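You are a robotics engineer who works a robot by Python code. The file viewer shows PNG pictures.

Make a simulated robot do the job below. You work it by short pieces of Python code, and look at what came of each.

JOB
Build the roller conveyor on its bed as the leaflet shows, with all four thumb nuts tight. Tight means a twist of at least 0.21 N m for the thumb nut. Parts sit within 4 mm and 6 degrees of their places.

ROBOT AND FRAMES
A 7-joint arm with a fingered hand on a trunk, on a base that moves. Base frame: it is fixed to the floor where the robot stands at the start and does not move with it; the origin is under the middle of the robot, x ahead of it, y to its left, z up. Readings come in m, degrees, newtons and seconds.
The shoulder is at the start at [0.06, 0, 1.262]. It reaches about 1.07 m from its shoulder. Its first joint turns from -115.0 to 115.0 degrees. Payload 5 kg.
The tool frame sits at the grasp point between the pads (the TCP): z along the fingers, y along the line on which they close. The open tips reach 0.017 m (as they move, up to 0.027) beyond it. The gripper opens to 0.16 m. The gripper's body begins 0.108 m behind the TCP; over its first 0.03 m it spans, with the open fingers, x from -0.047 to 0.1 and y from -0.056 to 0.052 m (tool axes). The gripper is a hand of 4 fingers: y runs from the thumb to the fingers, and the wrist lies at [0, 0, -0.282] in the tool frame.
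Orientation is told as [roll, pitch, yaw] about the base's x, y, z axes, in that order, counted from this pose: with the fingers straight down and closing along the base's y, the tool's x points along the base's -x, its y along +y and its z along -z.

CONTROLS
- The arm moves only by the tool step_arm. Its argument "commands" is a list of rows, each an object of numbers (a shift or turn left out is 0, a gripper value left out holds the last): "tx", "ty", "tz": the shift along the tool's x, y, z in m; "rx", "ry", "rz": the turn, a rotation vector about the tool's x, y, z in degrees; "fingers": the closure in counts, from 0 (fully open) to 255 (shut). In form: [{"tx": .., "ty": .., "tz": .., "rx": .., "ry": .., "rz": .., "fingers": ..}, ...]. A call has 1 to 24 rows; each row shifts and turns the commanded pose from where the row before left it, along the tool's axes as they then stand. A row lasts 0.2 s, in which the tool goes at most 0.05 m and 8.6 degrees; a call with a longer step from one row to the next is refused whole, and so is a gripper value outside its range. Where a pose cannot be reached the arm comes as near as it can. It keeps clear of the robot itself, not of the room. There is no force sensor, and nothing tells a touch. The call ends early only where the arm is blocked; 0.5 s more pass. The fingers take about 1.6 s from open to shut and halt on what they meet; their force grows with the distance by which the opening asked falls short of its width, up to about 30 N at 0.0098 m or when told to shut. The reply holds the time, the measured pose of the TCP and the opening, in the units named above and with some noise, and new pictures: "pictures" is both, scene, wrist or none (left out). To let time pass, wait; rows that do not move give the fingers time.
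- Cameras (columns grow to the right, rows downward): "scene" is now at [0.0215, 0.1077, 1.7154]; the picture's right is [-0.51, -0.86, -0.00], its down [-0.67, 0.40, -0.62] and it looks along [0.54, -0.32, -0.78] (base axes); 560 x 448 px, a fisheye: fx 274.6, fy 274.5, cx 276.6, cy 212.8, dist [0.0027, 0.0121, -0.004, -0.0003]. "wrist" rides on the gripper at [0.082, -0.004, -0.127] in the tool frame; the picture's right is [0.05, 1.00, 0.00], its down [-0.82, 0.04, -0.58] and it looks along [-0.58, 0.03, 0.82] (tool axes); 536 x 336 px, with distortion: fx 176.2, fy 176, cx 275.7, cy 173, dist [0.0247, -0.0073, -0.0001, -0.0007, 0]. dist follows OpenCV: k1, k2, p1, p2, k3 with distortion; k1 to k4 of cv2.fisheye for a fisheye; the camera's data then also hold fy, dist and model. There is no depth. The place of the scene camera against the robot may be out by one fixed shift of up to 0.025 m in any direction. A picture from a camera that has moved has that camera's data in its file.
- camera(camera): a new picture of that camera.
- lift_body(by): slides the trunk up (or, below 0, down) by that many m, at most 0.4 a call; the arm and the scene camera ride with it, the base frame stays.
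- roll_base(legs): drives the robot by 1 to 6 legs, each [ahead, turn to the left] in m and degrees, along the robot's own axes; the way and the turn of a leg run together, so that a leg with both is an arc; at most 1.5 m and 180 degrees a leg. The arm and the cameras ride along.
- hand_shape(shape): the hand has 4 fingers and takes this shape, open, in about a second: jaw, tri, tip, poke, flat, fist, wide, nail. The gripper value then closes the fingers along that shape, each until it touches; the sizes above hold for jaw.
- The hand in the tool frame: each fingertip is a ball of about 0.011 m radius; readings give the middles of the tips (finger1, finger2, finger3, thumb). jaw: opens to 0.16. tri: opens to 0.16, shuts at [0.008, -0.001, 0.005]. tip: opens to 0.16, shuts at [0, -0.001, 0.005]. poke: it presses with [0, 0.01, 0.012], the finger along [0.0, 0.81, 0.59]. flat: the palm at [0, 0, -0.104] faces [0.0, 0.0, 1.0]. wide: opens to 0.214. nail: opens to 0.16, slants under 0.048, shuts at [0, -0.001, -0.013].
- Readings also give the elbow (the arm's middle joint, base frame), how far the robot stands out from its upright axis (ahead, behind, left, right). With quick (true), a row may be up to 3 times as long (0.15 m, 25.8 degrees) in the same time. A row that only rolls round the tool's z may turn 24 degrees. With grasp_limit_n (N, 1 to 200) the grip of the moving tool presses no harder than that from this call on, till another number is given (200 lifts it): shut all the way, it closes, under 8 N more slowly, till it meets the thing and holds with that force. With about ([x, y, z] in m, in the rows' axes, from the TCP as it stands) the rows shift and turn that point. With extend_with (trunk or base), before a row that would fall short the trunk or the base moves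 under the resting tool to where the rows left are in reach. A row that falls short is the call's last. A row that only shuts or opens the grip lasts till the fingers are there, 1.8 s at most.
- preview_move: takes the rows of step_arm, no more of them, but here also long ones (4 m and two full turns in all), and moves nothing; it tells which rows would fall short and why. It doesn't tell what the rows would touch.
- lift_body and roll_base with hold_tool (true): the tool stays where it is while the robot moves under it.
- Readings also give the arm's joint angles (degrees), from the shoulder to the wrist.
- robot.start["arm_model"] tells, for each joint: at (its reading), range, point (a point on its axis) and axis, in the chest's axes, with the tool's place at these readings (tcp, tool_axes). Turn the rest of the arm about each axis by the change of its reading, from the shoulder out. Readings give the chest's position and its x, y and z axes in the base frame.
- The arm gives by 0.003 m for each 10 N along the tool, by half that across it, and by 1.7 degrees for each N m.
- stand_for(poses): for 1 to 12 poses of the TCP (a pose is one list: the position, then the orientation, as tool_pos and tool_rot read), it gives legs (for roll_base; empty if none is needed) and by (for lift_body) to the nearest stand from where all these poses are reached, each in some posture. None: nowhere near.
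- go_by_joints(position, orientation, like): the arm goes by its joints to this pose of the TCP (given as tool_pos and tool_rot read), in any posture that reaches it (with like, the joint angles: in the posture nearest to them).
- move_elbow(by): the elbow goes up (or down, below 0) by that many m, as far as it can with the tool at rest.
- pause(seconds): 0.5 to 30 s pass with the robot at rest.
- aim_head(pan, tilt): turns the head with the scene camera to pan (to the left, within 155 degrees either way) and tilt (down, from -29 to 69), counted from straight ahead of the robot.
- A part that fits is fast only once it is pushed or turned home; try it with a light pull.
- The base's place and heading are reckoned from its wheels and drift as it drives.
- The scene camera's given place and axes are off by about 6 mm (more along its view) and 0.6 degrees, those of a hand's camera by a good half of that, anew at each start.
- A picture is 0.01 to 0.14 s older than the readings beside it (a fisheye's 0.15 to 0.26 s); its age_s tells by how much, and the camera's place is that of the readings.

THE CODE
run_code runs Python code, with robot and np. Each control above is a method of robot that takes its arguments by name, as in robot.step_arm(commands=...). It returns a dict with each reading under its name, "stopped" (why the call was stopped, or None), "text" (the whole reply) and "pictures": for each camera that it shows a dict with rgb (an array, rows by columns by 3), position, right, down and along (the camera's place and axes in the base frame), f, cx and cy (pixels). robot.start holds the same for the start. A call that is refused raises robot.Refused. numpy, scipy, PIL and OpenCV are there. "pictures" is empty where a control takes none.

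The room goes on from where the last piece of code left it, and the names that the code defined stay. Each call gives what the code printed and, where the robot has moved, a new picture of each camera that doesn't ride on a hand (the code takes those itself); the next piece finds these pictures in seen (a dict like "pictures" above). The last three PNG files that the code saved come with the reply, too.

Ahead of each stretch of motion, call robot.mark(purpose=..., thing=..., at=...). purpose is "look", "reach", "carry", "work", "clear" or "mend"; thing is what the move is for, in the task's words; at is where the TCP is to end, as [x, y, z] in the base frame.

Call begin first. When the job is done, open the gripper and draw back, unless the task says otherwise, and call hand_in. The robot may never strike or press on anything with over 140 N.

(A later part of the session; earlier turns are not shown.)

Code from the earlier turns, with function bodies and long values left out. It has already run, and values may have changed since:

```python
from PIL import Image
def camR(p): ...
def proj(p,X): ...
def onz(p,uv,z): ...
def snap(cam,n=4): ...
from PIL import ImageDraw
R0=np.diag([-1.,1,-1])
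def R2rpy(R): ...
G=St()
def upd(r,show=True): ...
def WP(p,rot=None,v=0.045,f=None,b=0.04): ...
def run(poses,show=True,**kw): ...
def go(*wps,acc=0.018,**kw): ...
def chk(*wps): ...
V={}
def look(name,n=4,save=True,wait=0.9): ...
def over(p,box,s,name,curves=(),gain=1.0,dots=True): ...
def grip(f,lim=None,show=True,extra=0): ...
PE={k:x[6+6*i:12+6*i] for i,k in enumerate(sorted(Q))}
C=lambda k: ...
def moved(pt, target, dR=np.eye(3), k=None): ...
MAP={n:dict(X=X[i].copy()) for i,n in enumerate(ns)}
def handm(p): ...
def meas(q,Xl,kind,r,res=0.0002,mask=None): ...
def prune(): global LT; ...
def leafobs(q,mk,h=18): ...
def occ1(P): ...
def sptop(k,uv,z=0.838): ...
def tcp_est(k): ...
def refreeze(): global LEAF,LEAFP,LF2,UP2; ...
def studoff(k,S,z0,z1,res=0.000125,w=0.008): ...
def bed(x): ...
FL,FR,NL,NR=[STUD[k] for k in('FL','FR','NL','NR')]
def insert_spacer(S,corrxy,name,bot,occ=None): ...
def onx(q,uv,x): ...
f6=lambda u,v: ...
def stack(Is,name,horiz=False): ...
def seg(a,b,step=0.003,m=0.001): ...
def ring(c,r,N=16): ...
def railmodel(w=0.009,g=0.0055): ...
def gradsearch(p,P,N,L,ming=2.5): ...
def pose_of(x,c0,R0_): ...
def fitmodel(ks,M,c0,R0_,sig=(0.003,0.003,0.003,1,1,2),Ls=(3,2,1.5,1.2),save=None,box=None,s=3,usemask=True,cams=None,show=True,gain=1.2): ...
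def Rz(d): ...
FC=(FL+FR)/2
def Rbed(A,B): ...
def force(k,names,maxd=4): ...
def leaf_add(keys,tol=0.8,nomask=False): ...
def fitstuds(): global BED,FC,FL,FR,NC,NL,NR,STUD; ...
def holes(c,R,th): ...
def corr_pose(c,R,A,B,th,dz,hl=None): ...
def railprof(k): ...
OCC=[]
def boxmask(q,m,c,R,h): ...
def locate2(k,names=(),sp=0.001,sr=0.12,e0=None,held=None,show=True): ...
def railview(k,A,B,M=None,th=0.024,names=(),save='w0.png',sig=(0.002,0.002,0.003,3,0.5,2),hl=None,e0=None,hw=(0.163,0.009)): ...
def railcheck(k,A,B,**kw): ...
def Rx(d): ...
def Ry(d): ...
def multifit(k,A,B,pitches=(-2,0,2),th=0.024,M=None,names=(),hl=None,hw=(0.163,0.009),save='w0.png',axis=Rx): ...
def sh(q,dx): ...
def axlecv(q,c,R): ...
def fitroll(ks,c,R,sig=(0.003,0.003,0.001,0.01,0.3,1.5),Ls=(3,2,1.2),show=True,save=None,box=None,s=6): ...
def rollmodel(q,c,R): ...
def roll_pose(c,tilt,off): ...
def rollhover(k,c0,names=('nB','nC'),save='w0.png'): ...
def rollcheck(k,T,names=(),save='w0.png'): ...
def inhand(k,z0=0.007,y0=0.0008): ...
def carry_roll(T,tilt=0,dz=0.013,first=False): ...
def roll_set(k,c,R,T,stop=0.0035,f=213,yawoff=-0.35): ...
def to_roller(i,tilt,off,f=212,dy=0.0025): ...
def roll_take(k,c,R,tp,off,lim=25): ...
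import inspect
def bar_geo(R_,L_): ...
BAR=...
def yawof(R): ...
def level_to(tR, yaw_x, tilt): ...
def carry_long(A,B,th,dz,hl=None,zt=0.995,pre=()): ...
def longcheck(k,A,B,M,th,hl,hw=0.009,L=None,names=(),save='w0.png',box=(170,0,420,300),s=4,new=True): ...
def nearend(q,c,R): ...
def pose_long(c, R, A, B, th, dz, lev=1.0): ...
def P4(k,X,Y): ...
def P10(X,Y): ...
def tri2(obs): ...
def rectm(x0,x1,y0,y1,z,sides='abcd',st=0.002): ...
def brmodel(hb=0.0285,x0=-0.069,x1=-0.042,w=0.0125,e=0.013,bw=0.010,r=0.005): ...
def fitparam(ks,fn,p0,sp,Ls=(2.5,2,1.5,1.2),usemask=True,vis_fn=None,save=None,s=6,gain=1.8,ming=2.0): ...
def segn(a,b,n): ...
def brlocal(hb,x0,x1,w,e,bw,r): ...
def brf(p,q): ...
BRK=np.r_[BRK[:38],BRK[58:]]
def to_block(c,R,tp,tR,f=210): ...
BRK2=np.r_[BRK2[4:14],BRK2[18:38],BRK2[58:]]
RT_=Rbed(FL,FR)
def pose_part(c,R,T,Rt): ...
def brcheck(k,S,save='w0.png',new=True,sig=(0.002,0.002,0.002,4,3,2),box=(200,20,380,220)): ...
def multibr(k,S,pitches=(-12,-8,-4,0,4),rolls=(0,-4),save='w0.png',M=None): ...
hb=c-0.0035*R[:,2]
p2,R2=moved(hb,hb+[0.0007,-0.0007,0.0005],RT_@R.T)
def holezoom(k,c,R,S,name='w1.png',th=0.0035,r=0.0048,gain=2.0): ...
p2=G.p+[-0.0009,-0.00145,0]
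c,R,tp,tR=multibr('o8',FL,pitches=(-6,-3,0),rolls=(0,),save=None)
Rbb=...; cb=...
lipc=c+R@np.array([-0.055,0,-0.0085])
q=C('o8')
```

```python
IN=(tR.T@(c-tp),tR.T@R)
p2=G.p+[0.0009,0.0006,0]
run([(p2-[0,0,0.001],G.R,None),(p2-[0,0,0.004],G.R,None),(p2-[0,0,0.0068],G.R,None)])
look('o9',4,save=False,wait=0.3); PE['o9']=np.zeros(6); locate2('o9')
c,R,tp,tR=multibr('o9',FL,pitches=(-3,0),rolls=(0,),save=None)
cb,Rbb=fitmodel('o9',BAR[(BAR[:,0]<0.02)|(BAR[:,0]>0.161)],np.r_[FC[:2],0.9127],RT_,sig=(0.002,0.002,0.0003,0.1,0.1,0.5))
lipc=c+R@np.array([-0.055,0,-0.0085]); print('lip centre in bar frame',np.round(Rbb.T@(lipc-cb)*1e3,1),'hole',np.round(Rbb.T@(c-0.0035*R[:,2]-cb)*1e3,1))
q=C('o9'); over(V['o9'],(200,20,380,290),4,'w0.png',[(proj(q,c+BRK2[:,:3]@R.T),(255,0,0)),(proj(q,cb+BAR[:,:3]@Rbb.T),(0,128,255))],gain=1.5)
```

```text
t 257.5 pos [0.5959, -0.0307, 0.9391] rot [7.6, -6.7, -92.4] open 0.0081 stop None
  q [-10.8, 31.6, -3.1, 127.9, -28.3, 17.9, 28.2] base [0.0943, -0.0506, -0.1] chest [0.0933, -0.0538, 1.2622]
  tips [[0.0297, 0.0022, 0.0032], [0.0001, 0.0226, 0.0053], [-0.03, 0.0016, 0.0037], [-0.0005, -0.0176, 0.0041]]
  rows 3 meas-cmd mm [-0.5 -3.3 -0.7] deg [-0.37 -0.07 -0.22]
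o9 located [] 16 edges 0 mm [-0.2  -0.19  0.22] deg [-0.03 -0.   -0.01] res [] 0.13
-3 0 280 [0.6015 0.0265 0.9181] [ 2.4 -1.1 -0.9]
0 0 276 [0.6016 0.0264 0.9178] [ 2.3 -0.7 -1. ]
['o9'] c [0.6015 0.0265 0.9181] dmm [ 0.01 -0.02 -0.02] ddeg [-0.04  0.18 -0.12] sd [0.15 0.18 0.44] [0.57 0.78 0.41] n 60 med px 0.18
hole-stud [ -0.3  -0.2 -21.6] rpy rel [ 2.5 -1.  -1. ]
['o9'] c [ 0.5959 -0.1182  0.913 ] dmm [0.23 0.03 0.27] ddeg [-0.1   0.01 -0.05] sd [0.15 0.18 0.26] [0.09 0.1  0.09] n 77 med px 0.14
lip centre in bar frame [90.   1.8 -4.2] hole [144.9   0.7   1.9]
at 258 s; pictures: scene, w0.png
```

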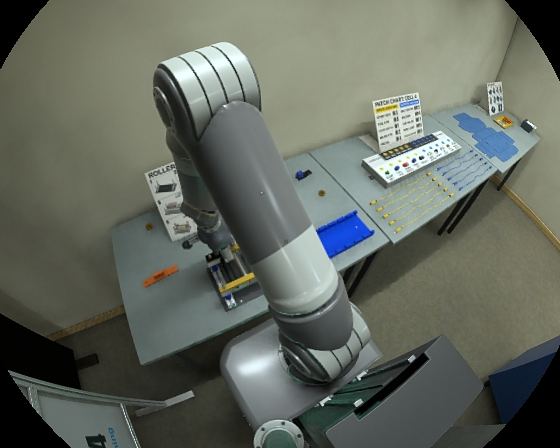

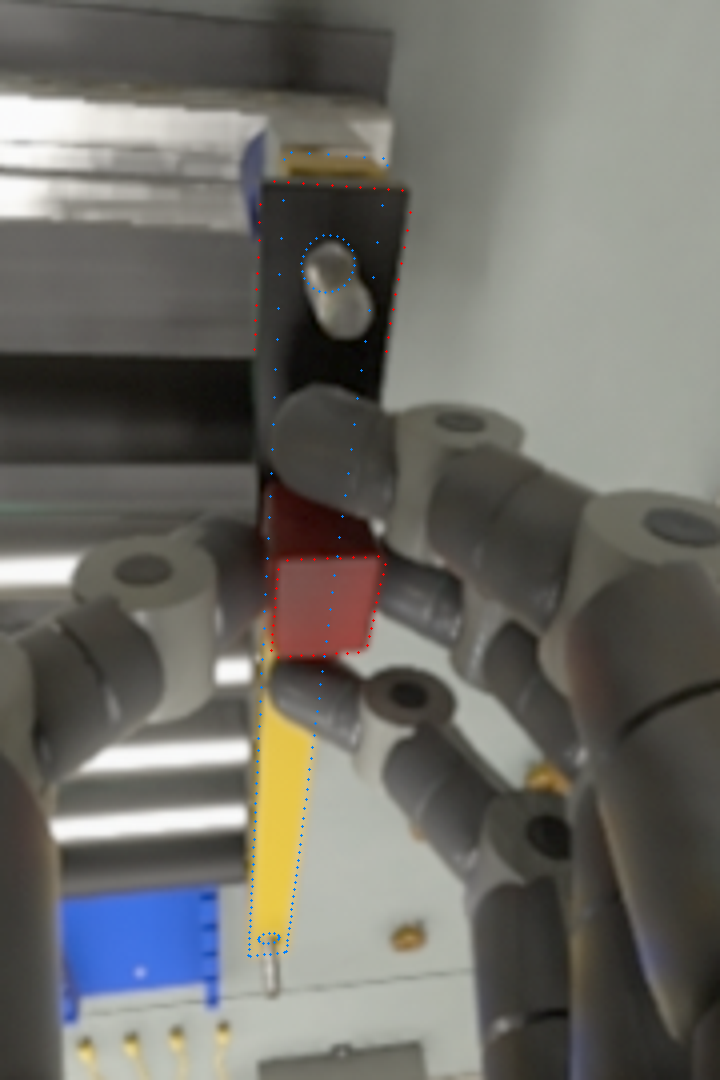

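```python
robot.mark(purpose='clear',thing='red sensor bracket',at=(G.p+[0,0,0.06]).tolist())
grip(195)
look('o10',4,save=False,wait=0.3); PE['o10']=np.zeros(6); locate2('o10'); tp,tR=tcp_est('o10')
c,R=fitmodel('o10',BRK2,np.r_[FL[:2],0.9165],RT_,sig=(0.002,0.002,0.002,2,3,2),usemask=False,save='w0.png',box=(200,20,380,220),s=5,gain=1.5)
print(np.round(R2rpy(RT_.T@R@R0),1))
Xb=np.array([0.86,-0.55,0.82])
def viewsof(Xb,n=12,h=40,s=4,name='w1.png',gain=1.7):
    cand=[]
    for k in V:
        try: q=C(k)
        except Exception: continue
        cc=(Xb-q['position'])@camR(q)
        if cc[2]<0.05 or np.hypot(cc[0],cc[1])/cc[2]>1.8: continue
        uv=proj(q,Xb)[0]
        if 12<uv[0]<524 and 12<uv[1]<324 and handm(V[k])[int(uv[1]),int(uv[0])]==0: cand.append((round(np.linalg.norm(cc),3),k,np.round(q['position'],3),np.round(uv)))
    cand.sort(key=lambda a:a[0]); keep=[]
    for a in cand:
        if all(np.linalg.norm(a[2]-b[2])>0.025 for b in keep): keep.append(a)
    keep=keep[:n]; I=Image.new('RGB',(2*h*s*4,2*h*s*((len(keep)+3)//4))); info={}
    for i,(dd,k,pp,uv) in enumerate(keep):
        u,v=int(uv[0]),int(uv[1]); m=over(V[k],(u-h,v-h,u+h,v+h),s,None,[],gain=gain); ImageDraw.Draw(m).text((3,3),k,fill=(255,255,0)); o=(2*h*s*(i%4),2*h*s*(i//4)); I.paste(m,o); info[k]=(u-h,v-h,o,s); print(k,dd,pp,uv)
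    I.save(name); return info
info=viewsof(Xb,8,30,6)
```

```text
t 258.7 pos [0.5958, -0.0282, 0.9387] rot [7.6, -6.7, -92.3] open 0.0377 stop None
  q [-11.0, 31.7, -3.2, 127.9, -28.4, 17.8, 28.4] base [0.0943, -0.0506, -0.1] chest [0.0936, -0.0536, 1.2622]
  tips [[0.0305, 0.0283, 0.0059], [-0.0002, 0.0317, 0.0078], [-0.0309, 0.0278, 0.0061], [0.0006, -0.0308, 0.0041]]
o10 located ['nB', 'nC', 'sNL'] 14 edges 0 mm [-0.75  0.49 -0.09] deg [-0.05 -0.02 -0.1 ] res [0.29 0.44 0.06] 0.12
['o10'] c [0.6024 0.0267 0.9174] dmm [ 0.67 -0.02  0.87] ddeg [ 1.18  1.47 -0.17] sd [0.15 0.2  0.5 ] [0.58 0.98 0.47] n 61 med px 0.2
[ 1.5 -1.1 -0.2]
d3 0.338 [ 0.551 -0.551  0.957] [266. 278.]
a2 0.459 [ 0.677 -0.197  1.049] [30. 88.]
h1 0.481 [ 0.414 -0.463  0.978] [247. 293.]
g1 0.493 [ 0.412 -0.441  0.993] [226. 290.]
w1 0.702 [ 0.321 -0.456  1.26 ] [243. 221.]
g5 0.709 [ 0.459 -0.011  1.047] [ 39. 256.]
a6 0.729 [0.523 0.025 1.117] [ 20. 207.]
c6 0.782 [0.396 0.023 1.082] [ 34. 257.]
at 259 s; pictures: scene, w0.png, w1.png
```

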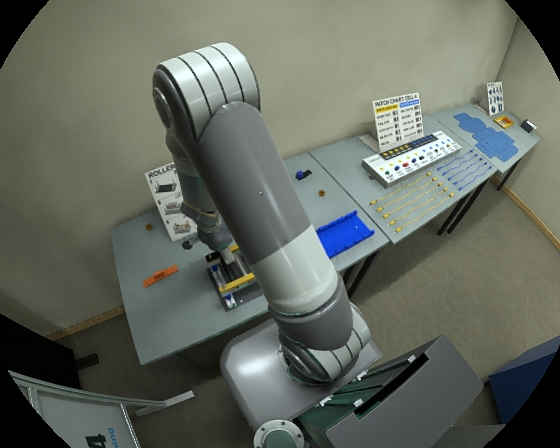

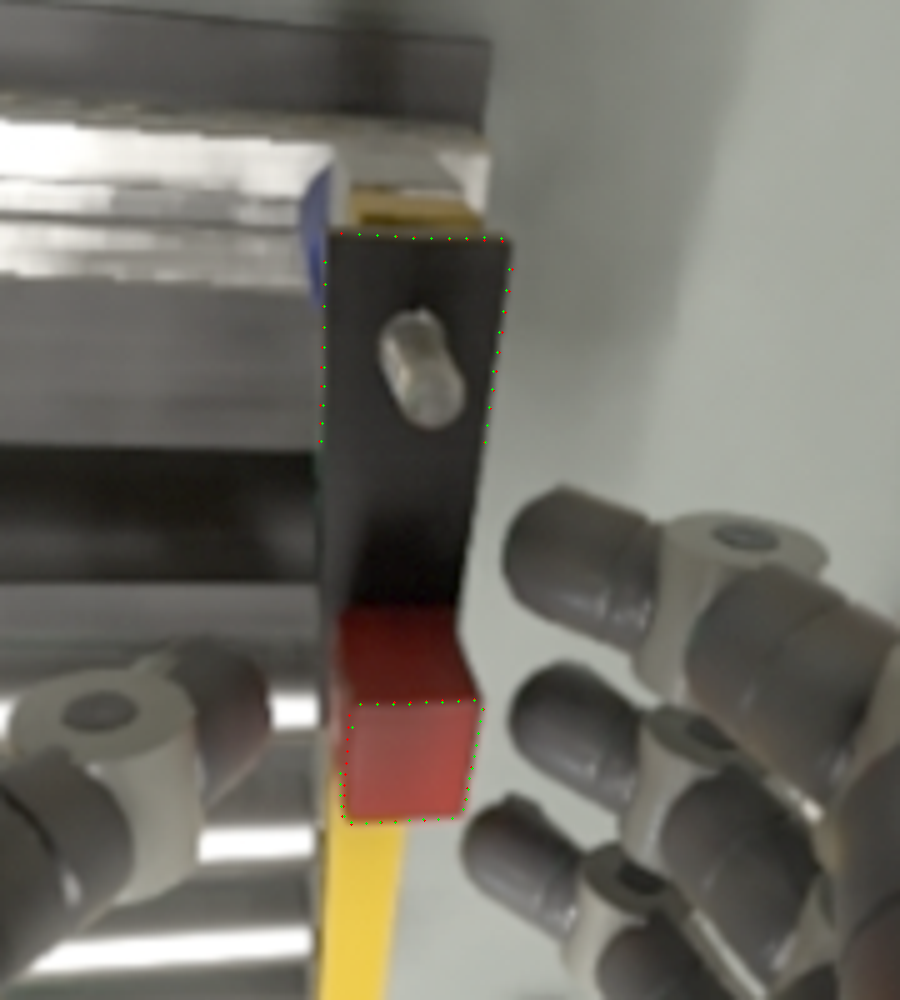

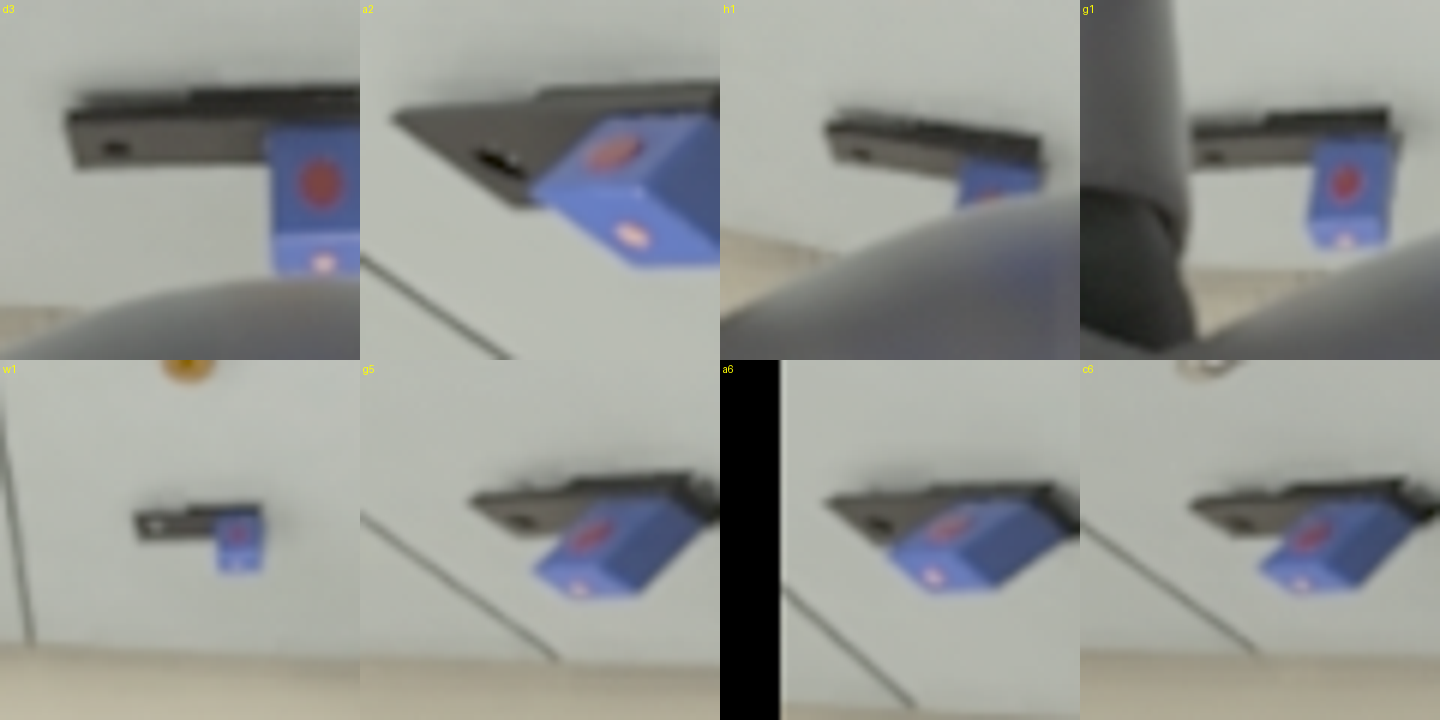

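```python
OCC.append((np.r_[FL[:2],0.93]+RT_@[-0.028,0,0],RT_.copy(),np.array([0.044,0.014,0.017])))
def PI(k,X,Y): u0,v0,o,s=info[k]; return (k,(u0+(X-o[0])/s-0.5,v0+(Y-o[1])/s-0.5))
pts={'hole':[PI('d3',116,148),PI('a2',500,162),PI('w1',156,526),PI('g1',1215,157),PI('g5',521,522),PI('a6',879,524)],
'led':[PI('d3',323,263),PI('a2',632,236),PI('w1',238,565),PI('g1',1345,240),PI('g5',578,589),PI('a6',934,577)],
'lens':[PI('d3',321,184),PI('a2',613,153),PI('w1',238,534),PI('g1',1346,184),PI('g5',591,535),PI('a6',952,527)],
'plate near end':[PI('d3',66,116),PI('a2',390,118),PI('g5',468,501),PI('a6',824,503)],
'top near-right':[PI('d3',271,236),PI('a2',530,190),PI('g5',532,571),PI('a6',886,553)],
'top near-left':[PI('a2',640,185),PI('g5',592,568),PI('a6',950,550)],
'top far-right':[PI('a2',636,266),PI('g5',570,598),PI('a6',928,594)]}
for n,o in pts.items(): print(n,*tri2(o))
```

```text
hole [ 0.8611 -0.5697  0.8105] [[0.2, -0.6], [-0.8, -0.2], [-0.0, 0.6], [0.1, -0.1], [0.3, -0.4], [0.0, -0.1]]
led [ 0.8569 -0.5144  0.8398] [[-0.2, -0.5], [-0.4, -0.2], [-0.0, 0.0], [0.2, 0.2], [0.2, -0.0], [-0.1, 0.1]]
lens [ 0.8453 -0.5152  0.8259] [[-0.3, -0.5], [-0.4, -0.3], [0.1, 0.1], [0.1, -0.1], [0.3, 0.1], [-0.5, 0.2]]
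plate near end [ 0.8508 -0.584   0.8093] [[-0.3, 0.7], [0.1, -0.2], [0.2, 0.1], [0.1, -0.4]]
top near-right [ 0.8479 -0.5277  0.8376] [[0.2, -0.4], [0.5, 0.3], [-0.2, -0.2], [-0.3, 0.3]]
top near-left [ 0.8434 -0.4998  0.8388] [[-0.8, -0.4], [0.5, -0.2], [-0.0, 0.2]]
top far-right [ 0.8689 -0.528   0.837 ] [[-0.7, 0.2], [0.6, 0.0], [-0.1, -0.3]]
at 259 s; pictures: none, as the robot has not moved
```

```python
cB=np.array([0.8567,-0.5145,0.838]); yB=-85.5
r=robot.stand_for(poses=[[cB[0],cB[1],0.832,3,0,yB+180],[cB[0],cB[1],0.93,3,0,yB+180]]); print(r['text'])
AH=0.16
p1=np.array([cB[0]-AH,cB[1],0.92])
W=[WP(G.p+[0,0,0.022],v=0.02,b=0.01),WP([G.p[0]+0.004,G.p[1]-0.01,1.0],[3,0,-98],b=0.03),WP([0.65,-0.27,1.0],[3,0,-180],b=0.05),WP([p1[0],p1[1]+0.02,0.97],[3,0,yB-180+12],f=203,b=0.04),WP(p1,[3,0,yB-180])]
chk(*W); chk(*W,WP([p1[0],p1[1],0.832]))
s=snap('scene',3); over(s,(180,230,520,448),4,'w0.png',[],gain=1.4)
```

```text
legs: [[0.0, -33.7], [0.2704, 0.0], [0.0, 33.7]]
by: 0.0
26 rows: every row is in reach
fingertips at the last pose, as now bent (base frame): [[0.671, -0.549, 0.916], [0.664, -0.519, 0.915], [0.666, -0.489, 0.916], [0.727, -0.514, 0.915]]
27 rows: every row is in reach
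fingertips at the last pose, as now bent (base frame): [[0.671, -0.549, 0.828], [0.664, -0.519, 0.828], [0.666, -0.489, 0.828], [0.727, -0.514, 0.827]]
at 259 s; pictures: scene, w0.png
```

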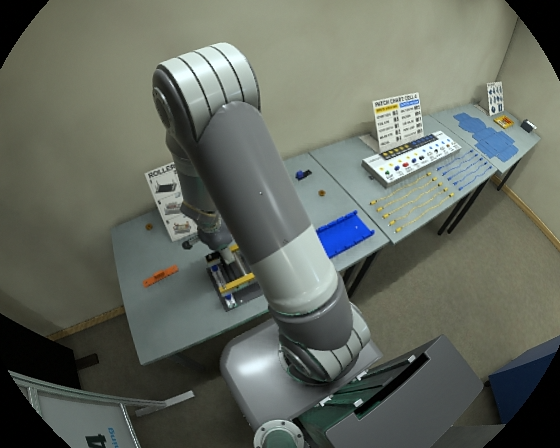

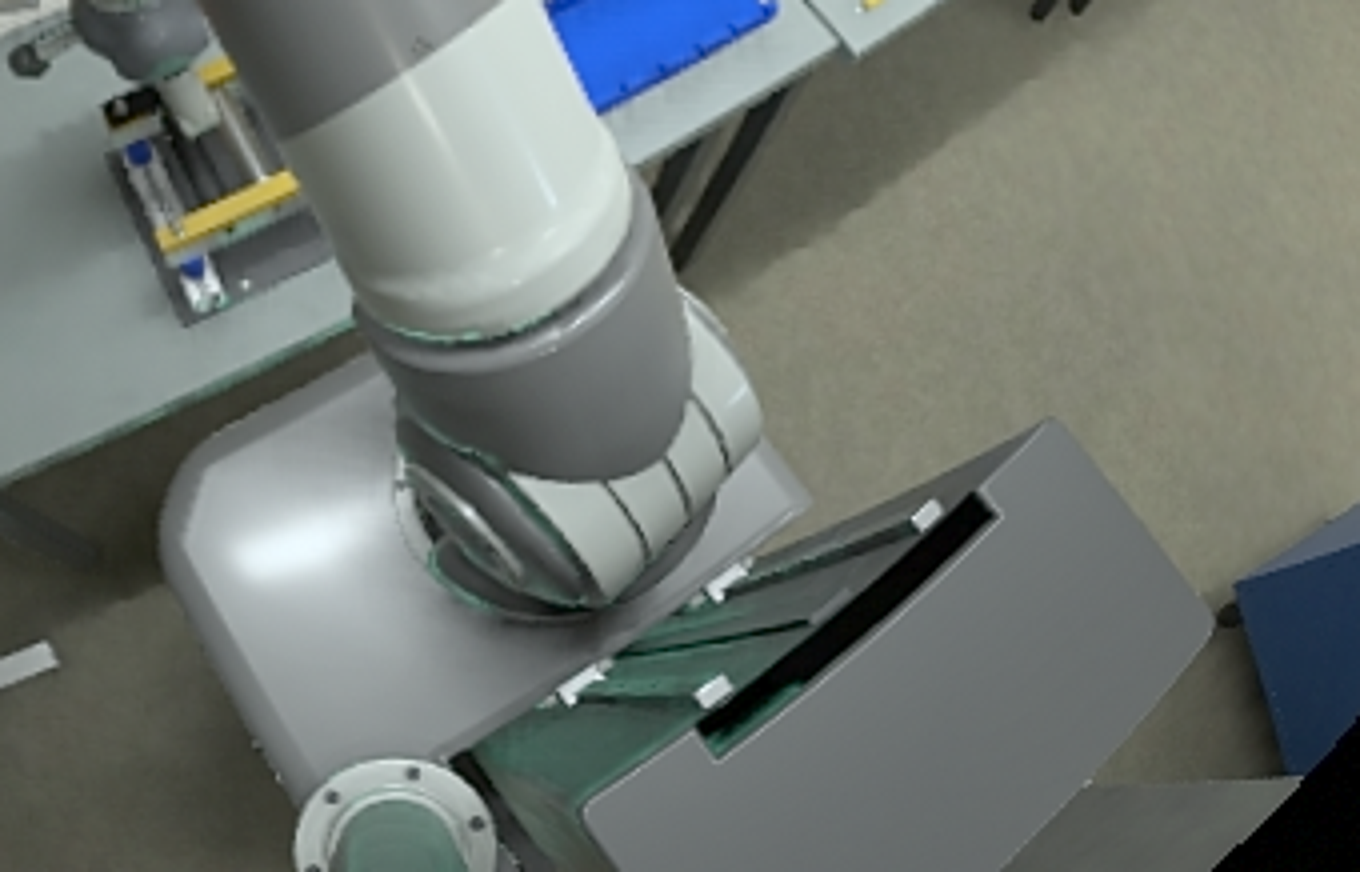

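```python
print(robot.start['arm_model'])
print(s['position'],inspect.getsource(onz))
def PZ(X,Y): return (180+X/4-0.5,230+Y/4-0.5)
ringpx=np.array([PZ(*a) for a in [(393,480),(405,535),(440,580),(500,610),(560,619),(620,610),(670,580),(708,530)]])
for z in (0.85,0.9,0.95,1.0,1.05,1.1):
    P=np.array([onz(s,uv,z) for uv in ringpx]).reshape(-1,3)
    A=np.c_[2*P[:,0],2*P[:,1],np.ones(len(P))]; sol=np.linalg.lstsq(A,P[:,0]**2+P[:,1]**2,rcond=None)[0]
    E=np.array([onz(s,PZ(*a),z) for a in [(365,352),(215,430),(162,530),(290,790),(812,500),(460,750)]]).reshape(-1,3)
    print(z,'ring centre',sol[:2].round(3),'r',np.sqrt(sol[2]+sol[0]**2+sol[1]**2).round(3),'carriage',E[:,:2].round(3).tolist())
print('table edge',np.array([onz(s,PZ(*a),0.80) for a in [(0,487),(350,318),(640,165)]]).reshape(-1,3).round(3).tolist())
```

```text
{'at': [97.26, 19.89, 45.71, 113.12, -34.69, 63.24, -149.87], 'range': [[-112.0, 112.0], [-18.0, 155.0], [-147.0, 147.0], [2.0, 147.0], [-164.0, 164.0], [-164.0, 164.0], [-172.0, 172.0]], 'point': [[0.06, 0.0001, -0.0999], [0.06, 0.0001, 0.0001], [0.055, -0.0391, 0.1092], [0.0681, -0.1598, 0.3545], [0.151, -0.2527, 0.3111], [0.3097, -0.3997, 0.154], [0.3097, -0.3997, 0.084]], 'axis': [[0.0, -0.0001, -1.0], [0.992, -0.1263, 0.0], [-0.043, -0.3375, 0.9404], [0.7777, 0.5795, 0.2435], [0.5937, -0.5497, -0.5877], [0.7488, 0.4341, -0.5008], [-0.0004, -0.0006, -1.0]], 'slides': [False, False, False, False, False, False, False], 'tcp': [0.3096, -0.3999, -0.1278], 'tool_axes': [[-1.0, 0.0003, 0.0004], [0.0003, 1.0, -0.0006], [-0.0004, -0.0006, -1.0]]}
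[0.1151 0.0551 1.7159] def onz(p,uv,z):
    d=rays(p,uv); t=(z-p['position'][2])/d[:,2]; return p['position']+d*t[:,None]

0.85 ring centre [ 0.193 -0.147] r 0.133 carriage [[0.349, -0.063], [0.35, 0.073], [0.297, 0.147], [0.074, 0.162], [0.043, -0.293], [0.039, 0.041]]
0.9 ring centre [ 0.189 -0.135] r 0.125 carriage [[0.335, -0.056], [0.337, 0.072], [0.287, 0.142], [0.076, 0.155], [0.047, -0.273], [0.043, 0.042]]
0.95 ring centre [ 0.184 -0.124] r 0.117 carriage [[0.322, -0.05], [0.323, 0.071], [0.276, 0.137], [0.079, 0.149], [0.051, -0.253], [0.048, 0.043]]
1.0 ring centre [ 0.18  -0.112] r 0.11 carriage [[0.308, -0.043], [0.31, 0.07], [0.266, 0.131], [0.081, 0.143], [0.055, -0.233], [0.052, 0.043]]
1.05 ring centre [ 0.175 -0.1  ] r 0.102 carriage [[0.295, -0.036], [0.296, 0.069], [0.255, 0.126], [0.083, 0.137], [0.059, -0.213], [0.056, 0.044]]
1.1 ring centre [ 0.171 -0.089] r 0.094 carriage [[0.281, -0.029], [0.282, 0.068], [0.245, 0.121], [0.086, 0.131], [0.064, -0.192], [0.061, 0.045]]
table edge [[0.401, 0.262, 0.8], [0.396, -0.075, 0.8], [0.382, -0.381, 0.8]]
at 259 s; pictures: none, as the robot has not moved
```

```python
robot.mark(purpose='reach',thing='blue sensor bracket',at=[cB[0],cB[1],0.832])
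go(WP(G.p+[0,0,0.022],v=0.02,b=0.01),WP([G.p[0]+0.004,G.p[1]-0.01,1.0],[3,0,-98],b=0.03),WP([0.65,-0.27,1.0],[3,0,-180]))
look('p1',4); locate2('p1')
```

```text
t 262.0 pos [0.6506, -0.2723, 0.9994] rot [3.0, -0.1, 179.9] open 0.0375 stop None
  q [11.5, 35.8, -13.5, 104.8, -4.1, 45.9, 49.5] base [0.0943, -0.0506, -0.1] chest [0.0935, -0.0539, 1.2622]
  tips [[0.0303, 0.0289, 0.0054], [-0.0007, 0.03, 0.0076], [-0.0299, 0.0294, 0.0062], [0.0006, -0.0308, 0.0041]]
  rows 15 meas-cmd mm [ 0.6 -2.3 -0.6] deg [ 0.   0.1 -0.1]
p1 located ['sFR', 'sFL', 'nB', 'nC'] 0 edges 55 mm [-0.35  0.98 -0.06] deg [-0.02  0.02  0.03] res [0.23 0.29 2.55 0.89] 0.59
at 262 s; pictures: scene, w_p1.png
```

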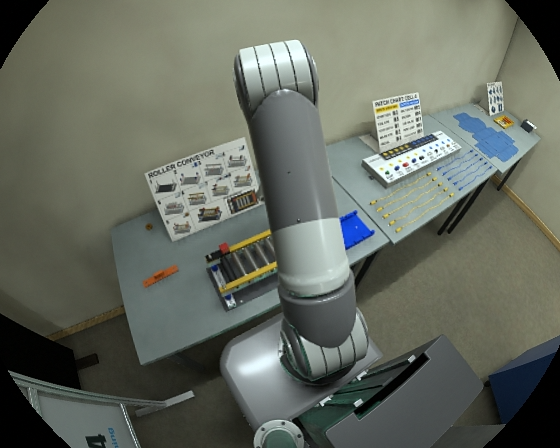

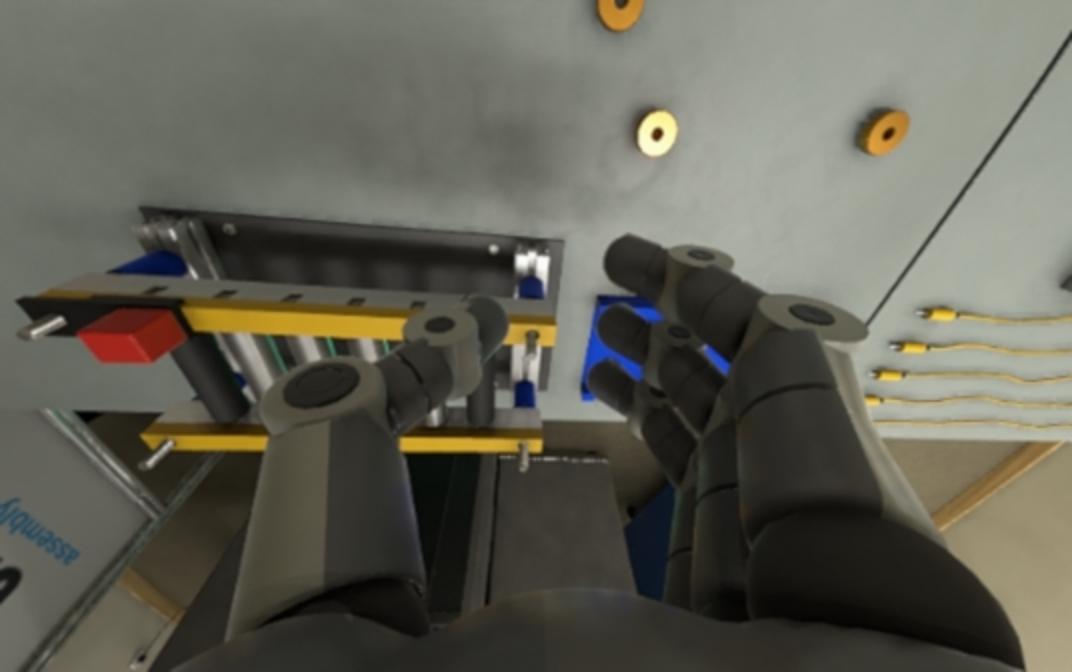

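```python
q=C('p1'); cv=[]
for z,col in ((0.85,(255,0,0)),(0.9,(255,160,0)),(0.95,(0,255,0)),(1.0,(0,200,255))):
    pts_=np.r_[segn([0.31,-0.19,z],[0.31,0.08,z],40)[:,:3],segn([0.06,-0.24,z],[0.27,-0.24,z],30)[:,:3]]
    cv.append((proj(q,pts_),col))
over(V['p1'],(60,180,360,336),5,'w0.png',cv,gain=2.2)
```

```text
at 262 s; pictures: w0.png
```

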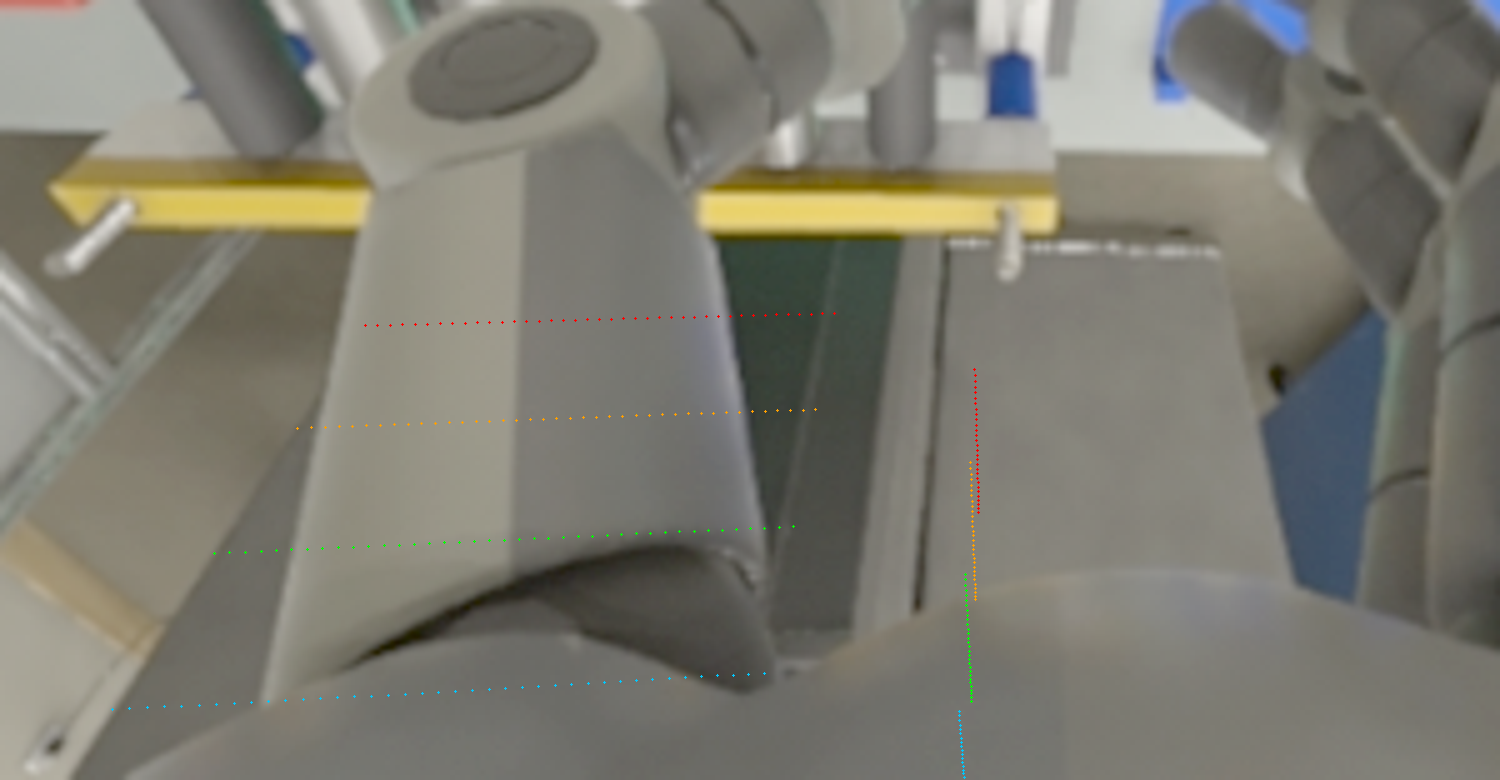

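```python
AH=0.135
p1=np.array([cB[0]-AH,cB[1],0.90])
W=[WP([p1[0],p1[1]+0.03,0.96],[3,0,yB-180+12],f=203,b=0.04),WP(p1,[3,0,yB-180])]
chk(*W,WP([p1[0],p1[1],0.83]))
go(*W)
p_before=G.p.copy(); b0=np.array(G.last['robot x, y, heading'])
r=upd(robot.roll_base(legs=[[AH,0]])); b1_=np.array(r['robot x, y, heading']); print(r['stopped'],b1_-b0)
def rebase(b0,b1):
    dR=Rz(b1[2]-b0[2]); G.p=np.r_[b1[:2],0]+dR@(G.p-np.r_[b0[:2],0]); G.R=dR@G.R
rebase(b0,b1_); print(G.p)
look('p2',4)
```

```text
15 rows: every row is in reach
fingertips at the last pose, as now bent (base frame): [[0.694, -0.549, 0.826], [0.691, -0.519, 0.825], [0.69, -0.489, 0.826], [0.752, -0.515, 0.825]]
t 265.0 pos [0.7212, -0.5157, 0.9015] rot [3.1, 0.2, 94.4] open 0.0347 stop None
  q [26.1, 76.2, -31.9, 46.3, 9.6, 78.2, 103.5] base [0.0943, -0.0506, -0.1] chest [0.0938, -0.0539, 1.2622]
  tips [[0.0299, 0.0268, 0.0058], [-0.0008, 0.0273, 0.0059], [-0.0306, 0.0267, 0.0057], [0.0011, -0.0286, 0.0034]]
  rows 13 meas-cmd mm [-0.5 -1.2  1.5] deg [-0.21  0.08 -0.1 ]
t 266.6 pos [0.8564, -0.5204, 0.9002] rot [3.1, 0.2, 94.3] open 0.0347 stop None
  q [26.2, 76.2, -31.9, 46.4, 9.7, 78.0, 103.4] base [0.2275, -0.0552, -0.1] chest [0.2304, -0.0552, 1.2625]
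  tips [[0.0299, 0.0268, 0.0058], [-0.0008, 0.0273, 0.0059], [-0.0306, 0.0267, 0.0057], [0.0011, -0.0286, 0.0034]]
None [ 0.1332 -0.0046  0.    ]
[ 0.8549 -0.5191  0.9   ]
at 267 s; pictures: scene, w_p2.png
```

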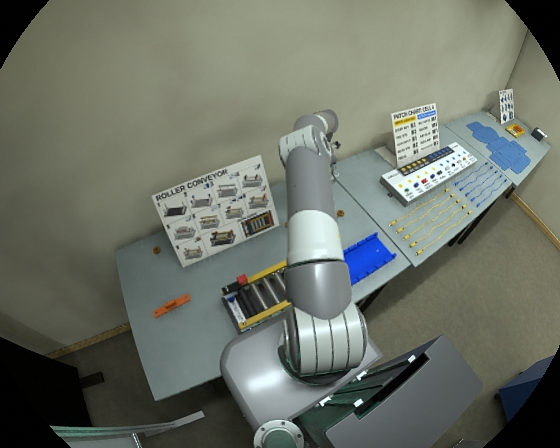

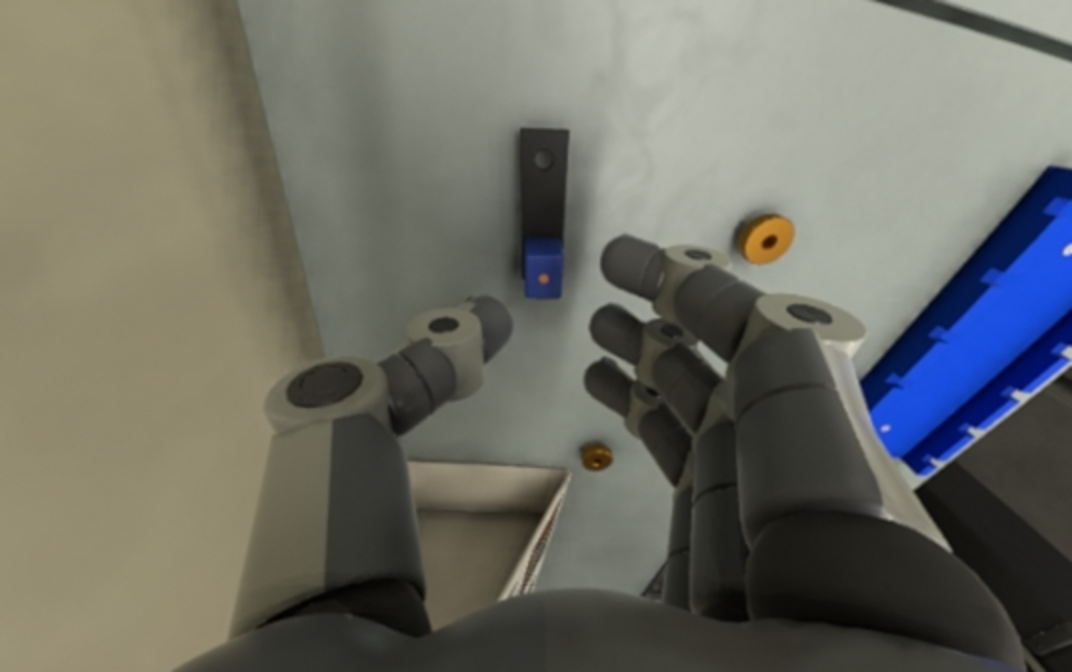

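```python
PE['p2']=np.zeros(6); tp,tR=tcp_est('p2')
q=C('p2'); h0=np.array(onz(q,np.array([[543/2,159/2]]),0.8095)).reshape(3); l0=np.array(onz(q,np.array([[543.5/2,278/2]]),0.8385)).reshape(3); print(h0,l0,np.linalg.norm((h0-l0)[:2]))
for n in ('nA','nC'): print(n,meas(q,MAP[n]['X'],'gold',0.015))
y0=np.degrees(np.arctan2(*(h0-l0)[[1,0]]))
c,R=fitmodel(['p2'],BRK,h0,Rz(y0),sig=(0.003,0.003,0.002,0.3,0.3,2),usemask=False,save='w0.png',box=(240,50,310,160),s=8,gain=1.8)
print(tp,tR.T@(c-tp),yawof(R))
```

```text
[ 0.8625 -0.5713  0.8095] [ 0.857  -0.5153  0.8385] 0.056344392866037284
nA (array([297.9751, 228.3815]), array([ 0.7824, -0.3209,  0.8106]), np.float64(0.015818250071716347))
nC (array([383.6011, 120.0334]), array([ 0.7159, -0.5424,  0.8104]), np.float64(0.01498196914098283))
['p2'] c [ 0.8625 -0.5713  0.8086] dmm [ 0.03  0.04 -0.88] ddeg [-0.08 -0.07 -0.47] sd [0.14 0.17 0.58] [0.29 0.29 0.25] n 74 med px 0.14
[ 0.8572 -0.5185  0.9   ] [ 0.0528 -0.0062  0.0913] -84.87866050528353
at 267 s; pictures: w0.png
```

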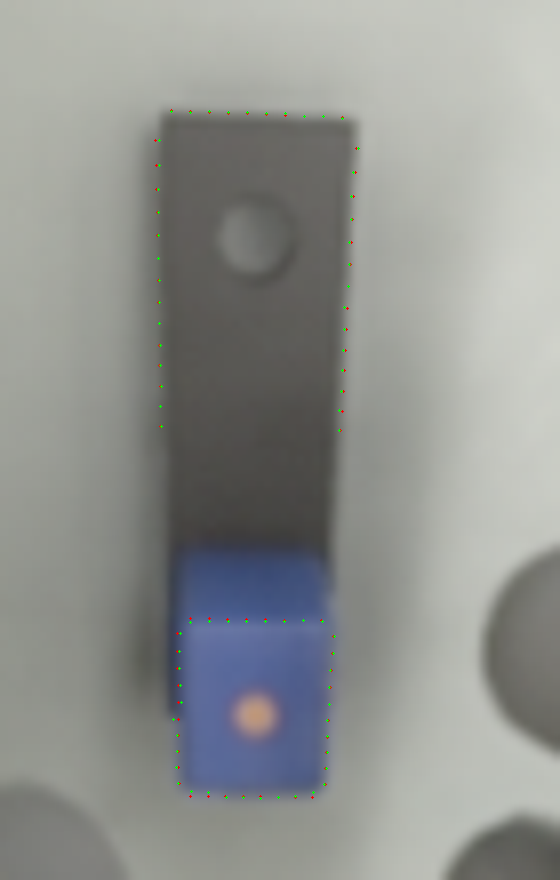

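```python
Rc,Rt=level_to(tR,yawof(R),3)
tgt=c+R@np.array([-0.056,0,0.0230])-Rt[:,1]*0.0005
pc=G.p+(tgt-tp)
go(WP([pc[0],pc[1],pc[2]+0.03],Rc,f=206,v=0.025,b=0.01),WP(pc,v=0.012))
look('p3',3,save=False,wait=0.2); PE['p3']=np.zeros(6); tp,tR=tcp_est('p3')
c,R=fitmodel(['p3'],BRK,c,R,sig=(0.003,0.003,0.002,0.3,0.3,2),usemask=False); rel=tR.T@(c+R@[-0.056,0,0.018]-tp); print('block in tool',rel)
if abs(rel[0])<0.004 and abs(rel[1])<0.004:
    grip(255,15)
    sh=-G.R[:,1]*0.0035; sh[2]=0
    run([(G.p+sh*0.4,G.R,None),(G.p+sh*0.75,G.R,None),(G.p+sh,G.R,None),(G.p+sh,G.R,None),(G.p+sh,G.R,None)])
    look('p4',3,save=False,wait=0.2); PE['p4']=np.zeros(6); tp,tR=tcp_est('p4')
    IN=(tR.T@(c-tp),tR.T@R)
    c,R,tp,tR=multibr('p4',NL,pitches=(0,),rolls=(-6,0,6,10))
    print(R2rpy(R@R0),tR.T@(c-tp))
```

```text
t 267.9 pos [0.8556, -0.5174, 0.8319] rot [3.2, 0.1, 95.1] open 0.0298 stop None
  q [27.4, 83.4, -30.7, 41.4, 11.5, 74.4, 105.0] base [0.2273, -0.0552, -0.2] chest [0.228, -0.0538, 1.2636]
  tips [[0.0302, 0.0253, 0.0061], [0.0004, 0.0263, 0.0062], [-0.0301, 0.0254, 0.0078], [0.0009, -0.0277, 0.0036]]
  rows 5 meas-cmd mm [-0.  -1.4  0.4] deg [-0.24  0.23 -0.31]
['p3'] c [ 0.8619 -0.5713  0.8082] dmm [-0.6   0.02 -0.41] ddeg [0.14 0.06 0.67] sd [0.11 0.12 0.33] [0.28 0.28 0.22] n 72 med px 0.1
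block in tool [-0.0007 -0.0004  0.0061]
t 269.0 pos [0.8555, -0.5173, 0.8321] rot [3.2, 0.1, 95.1] open 0.0114 stop None
  q [27.4, 83.3, -30.7, 41.6, 11.5, 74.3, 105.0] base [0.2273, -0.0552, -0.2] chest [0.228, -0.0537, 1.2636]
  tips [[0.0308, 0.0113, 0.0064], [0.0003, 0.0208, 0.0074], [-0.0299, 0.0101, 0.0064], [0.0001, -0.0225, 0.0048]]
t 270.2 pos [0.8598, -0.5171, 0.8319] rot [3.2, 0.1, 95.1] open 0.0086 stop None
  q [27.5, 83.9, -30.9, 40.3, 11.2, 75.1, 105.3] base [0.2273, -0.0552, -0.2] chest [0.228, -0.0537, 1.2636]
  tips [[0.0294, 0.0029, 0.0031], [0.0003, 0.0233, 0.0067], [-0.03, 0.002, 0.0024], [-0.0005, -0.0176, 0.003]]
  rows 5 meas-cmd mm [ 0.7 -1.4  0.4] deg [-0.24  0.23 -0.31]
0 -6 187 [ 0.8617 -0.5699  0.8083] [  -3.4    0.7 -170.8]
0 0 188 [ 0.8617 -0.57    0.8086] [  -1.8    0.4 -171. ]
0 6 160 [ 0.8653 -0.5697  0.8109] [   9.6   -0.6 -171.2]
0 10 164 [ 0.8653 -0.5698  0.8111] [  10.6   -0.7 -171.5]
['p4'] c [ 0.8618 -0.57    0.8094] dmm [ 0.11 -0.06  0.72] ddeg [-0.99  0.23  0.28] sd [0.15 0.13 0.66] [1.06 1.35 0.6 ] n 50 med px 0.1
hole-stud [ 382.  -601.9 -130.3] rpy rel [  -2.1   -0.6 -170.7]
[ -2.1426  -0.6076 -83.1398] [0.0554 0.0008 0.0236]
at 270 s; pictures: scene, w0.png
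```

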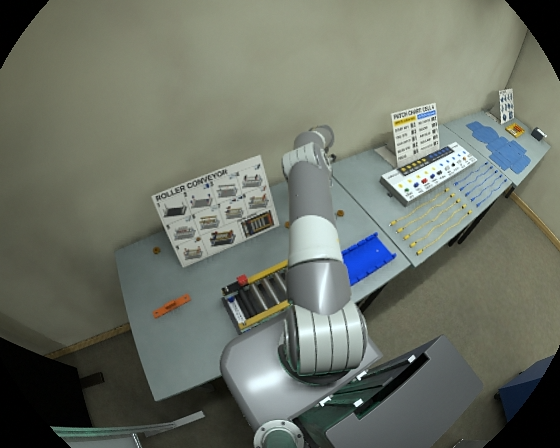

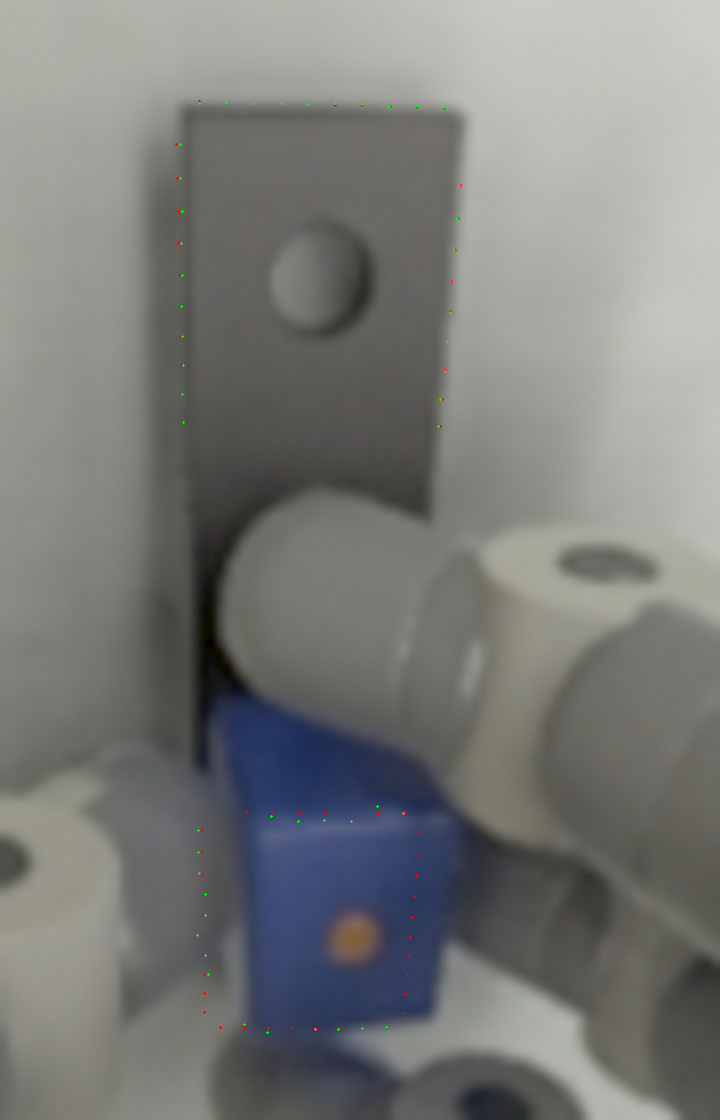

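```python
LED=ring([-0.056,0,0.0292],0.0028,10)
BRKB=np.r_[BRK2,LED]
c,R=fitmodel('p4',BRKB,c+[0,0,0.001],R@Rx(8),sig=(0.002,0.002,0.002,3,4,2),usemask=False,save='w0.png',box=(240,55,330,195),s=8,gain=1.8)
print(R2rpy(R@R0),tR.T@(c-tp))
```

```text
['p4'] c [ 0.8618 -0.5702  0.8112] dmm [-0.06 -0.17  0.82] ddeg [-1.09 -1.08 -0.49] sd [0.14 0.13 0.5 ] [0.76 0.97 0.46] n 70 med px 0.12
[  6.8006  -1.8128 -83.6454] [0.0556 0.001  0.0218]
at 270 s; pictures: w0.png
```

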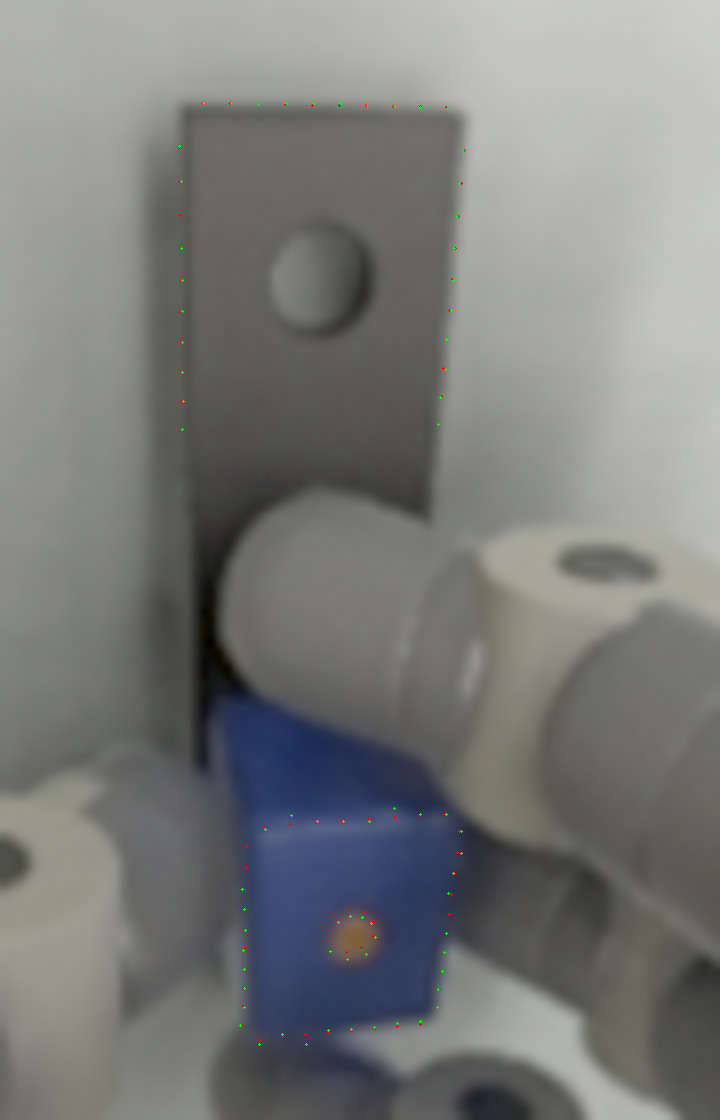

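```python
IN=(tR.T@(c-tp),tR.T@R@Rx(-3))
robot.mark(purpose='carry',thing='blue sensor bracket',at=(np.r_[NL[:2],0.939]+RT_@[-0.056,0,0]).tolist())
go(WP(G.p+[0,0,0.012],v=0.008,b=0.005),WP(G.p+[-0.02,0.015,0.10]))
b0=np.array(G.last['robot x, y, heading'])
r=upd(robot.roll_base(legs=[[-0.15,0]])); b1_=np.array(r['robot x, y, heading']); print(r['stopped'],b1_-b0); rebase(b0,b1_)
T=np.r_[NL[:2],0.958]
p2,R2=pose_part(G.p+G.R@IN[0],G.R@IN[1],T,RT_); print(p2,R2rpy(R2))
W=[WP([G.p[0]-0.03,G.p[1]+0.06,0.995],[3,0,115],b=0.04),WP([0.57,-0.25,1.0],[3,0,185],b=0.05),WP([p2[0],p2[1],0.998],R2,b=0.012),WP(p2,v=0.01)]
chk(*W); go(*W,acc=0.014)
look('p5',4)
```

```text
t 271.9 pos [0.8402, -0.5019, 0.9308] rot [3.0, 0.1, 95.2] open 0.0078 stop None
  q [23.0, 68.9, -32.0, 57.4, 10.2, 74.6, 101.6] base [0.2273, -0.0552, -0.2] chest [0.228, -0.0538, 1.2636]
  tips [[0.0294, 0.0029, 0.0031], [0.0003, 0.0233, 0.0067], [-0.03, 0.002, 0.0024], [-0.0005, -0.0176, 0.003]]
  rows 6 meas-cmd mm [ 1.1 -1.2 -0.7] deg [-0.22  0.03 -0.21]
t 273.7 pos [0.6889, -0.5008, 0.9322] rot [3.1, 0.1, 95.2] open 0.0077 stop None
  q [23.0, 68.9, -32.0, 57.5, 10.2, 74.6, 101.6] base [0.0778, -0.0525, -0.1] chest [0.0778, -0.0528, 1.2625]
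  tips [[0.0294, 0.0029, 0.0031], [0.0004, 0.0225, 0.0069], [-0.03, 0.002, 0.0024], [-0.0005, -0.0179, 0.0042]]
None [-0.1495  0.0027  0.1   ]
[ 0.4726 -0.0228  0.9811] [  7.0519  -1.6479 -93.6795]
25 rows: every row is in reach
fingertips at the last pose, as now bent (base frame): [[0.478, 0.004, 0.977], [0.495, -0.027, 0.976], [0.473, -0.056, 0.979], [0.455, -0.025, 0.974]]
t 280.4 pos [0.472, -0.0253, 0.9808] rot [6.8, -1.7, -94.2] open 0.0079 stop None
  q [-7.2, 16.4, 0.4, 145.9, -19.1, 13.5, 23.1] base [0.0779, -0.0525, -0.1] chest [0.0774, -0.0525, 1.2625]
  tips [[0.0294, 0.0029, 0.0031], [0.0004, 0.0225, 0.0069], [-0.03, 0.002, 0.0024], [-0.0005, -0.0179, 0.0042]]
  rows 26 meas-cmd mm [-0.6 -2.5 -0.3] deg [-0.03  0.25 -0.53]
at 280 s; pictures: scene, w_p5.png
```

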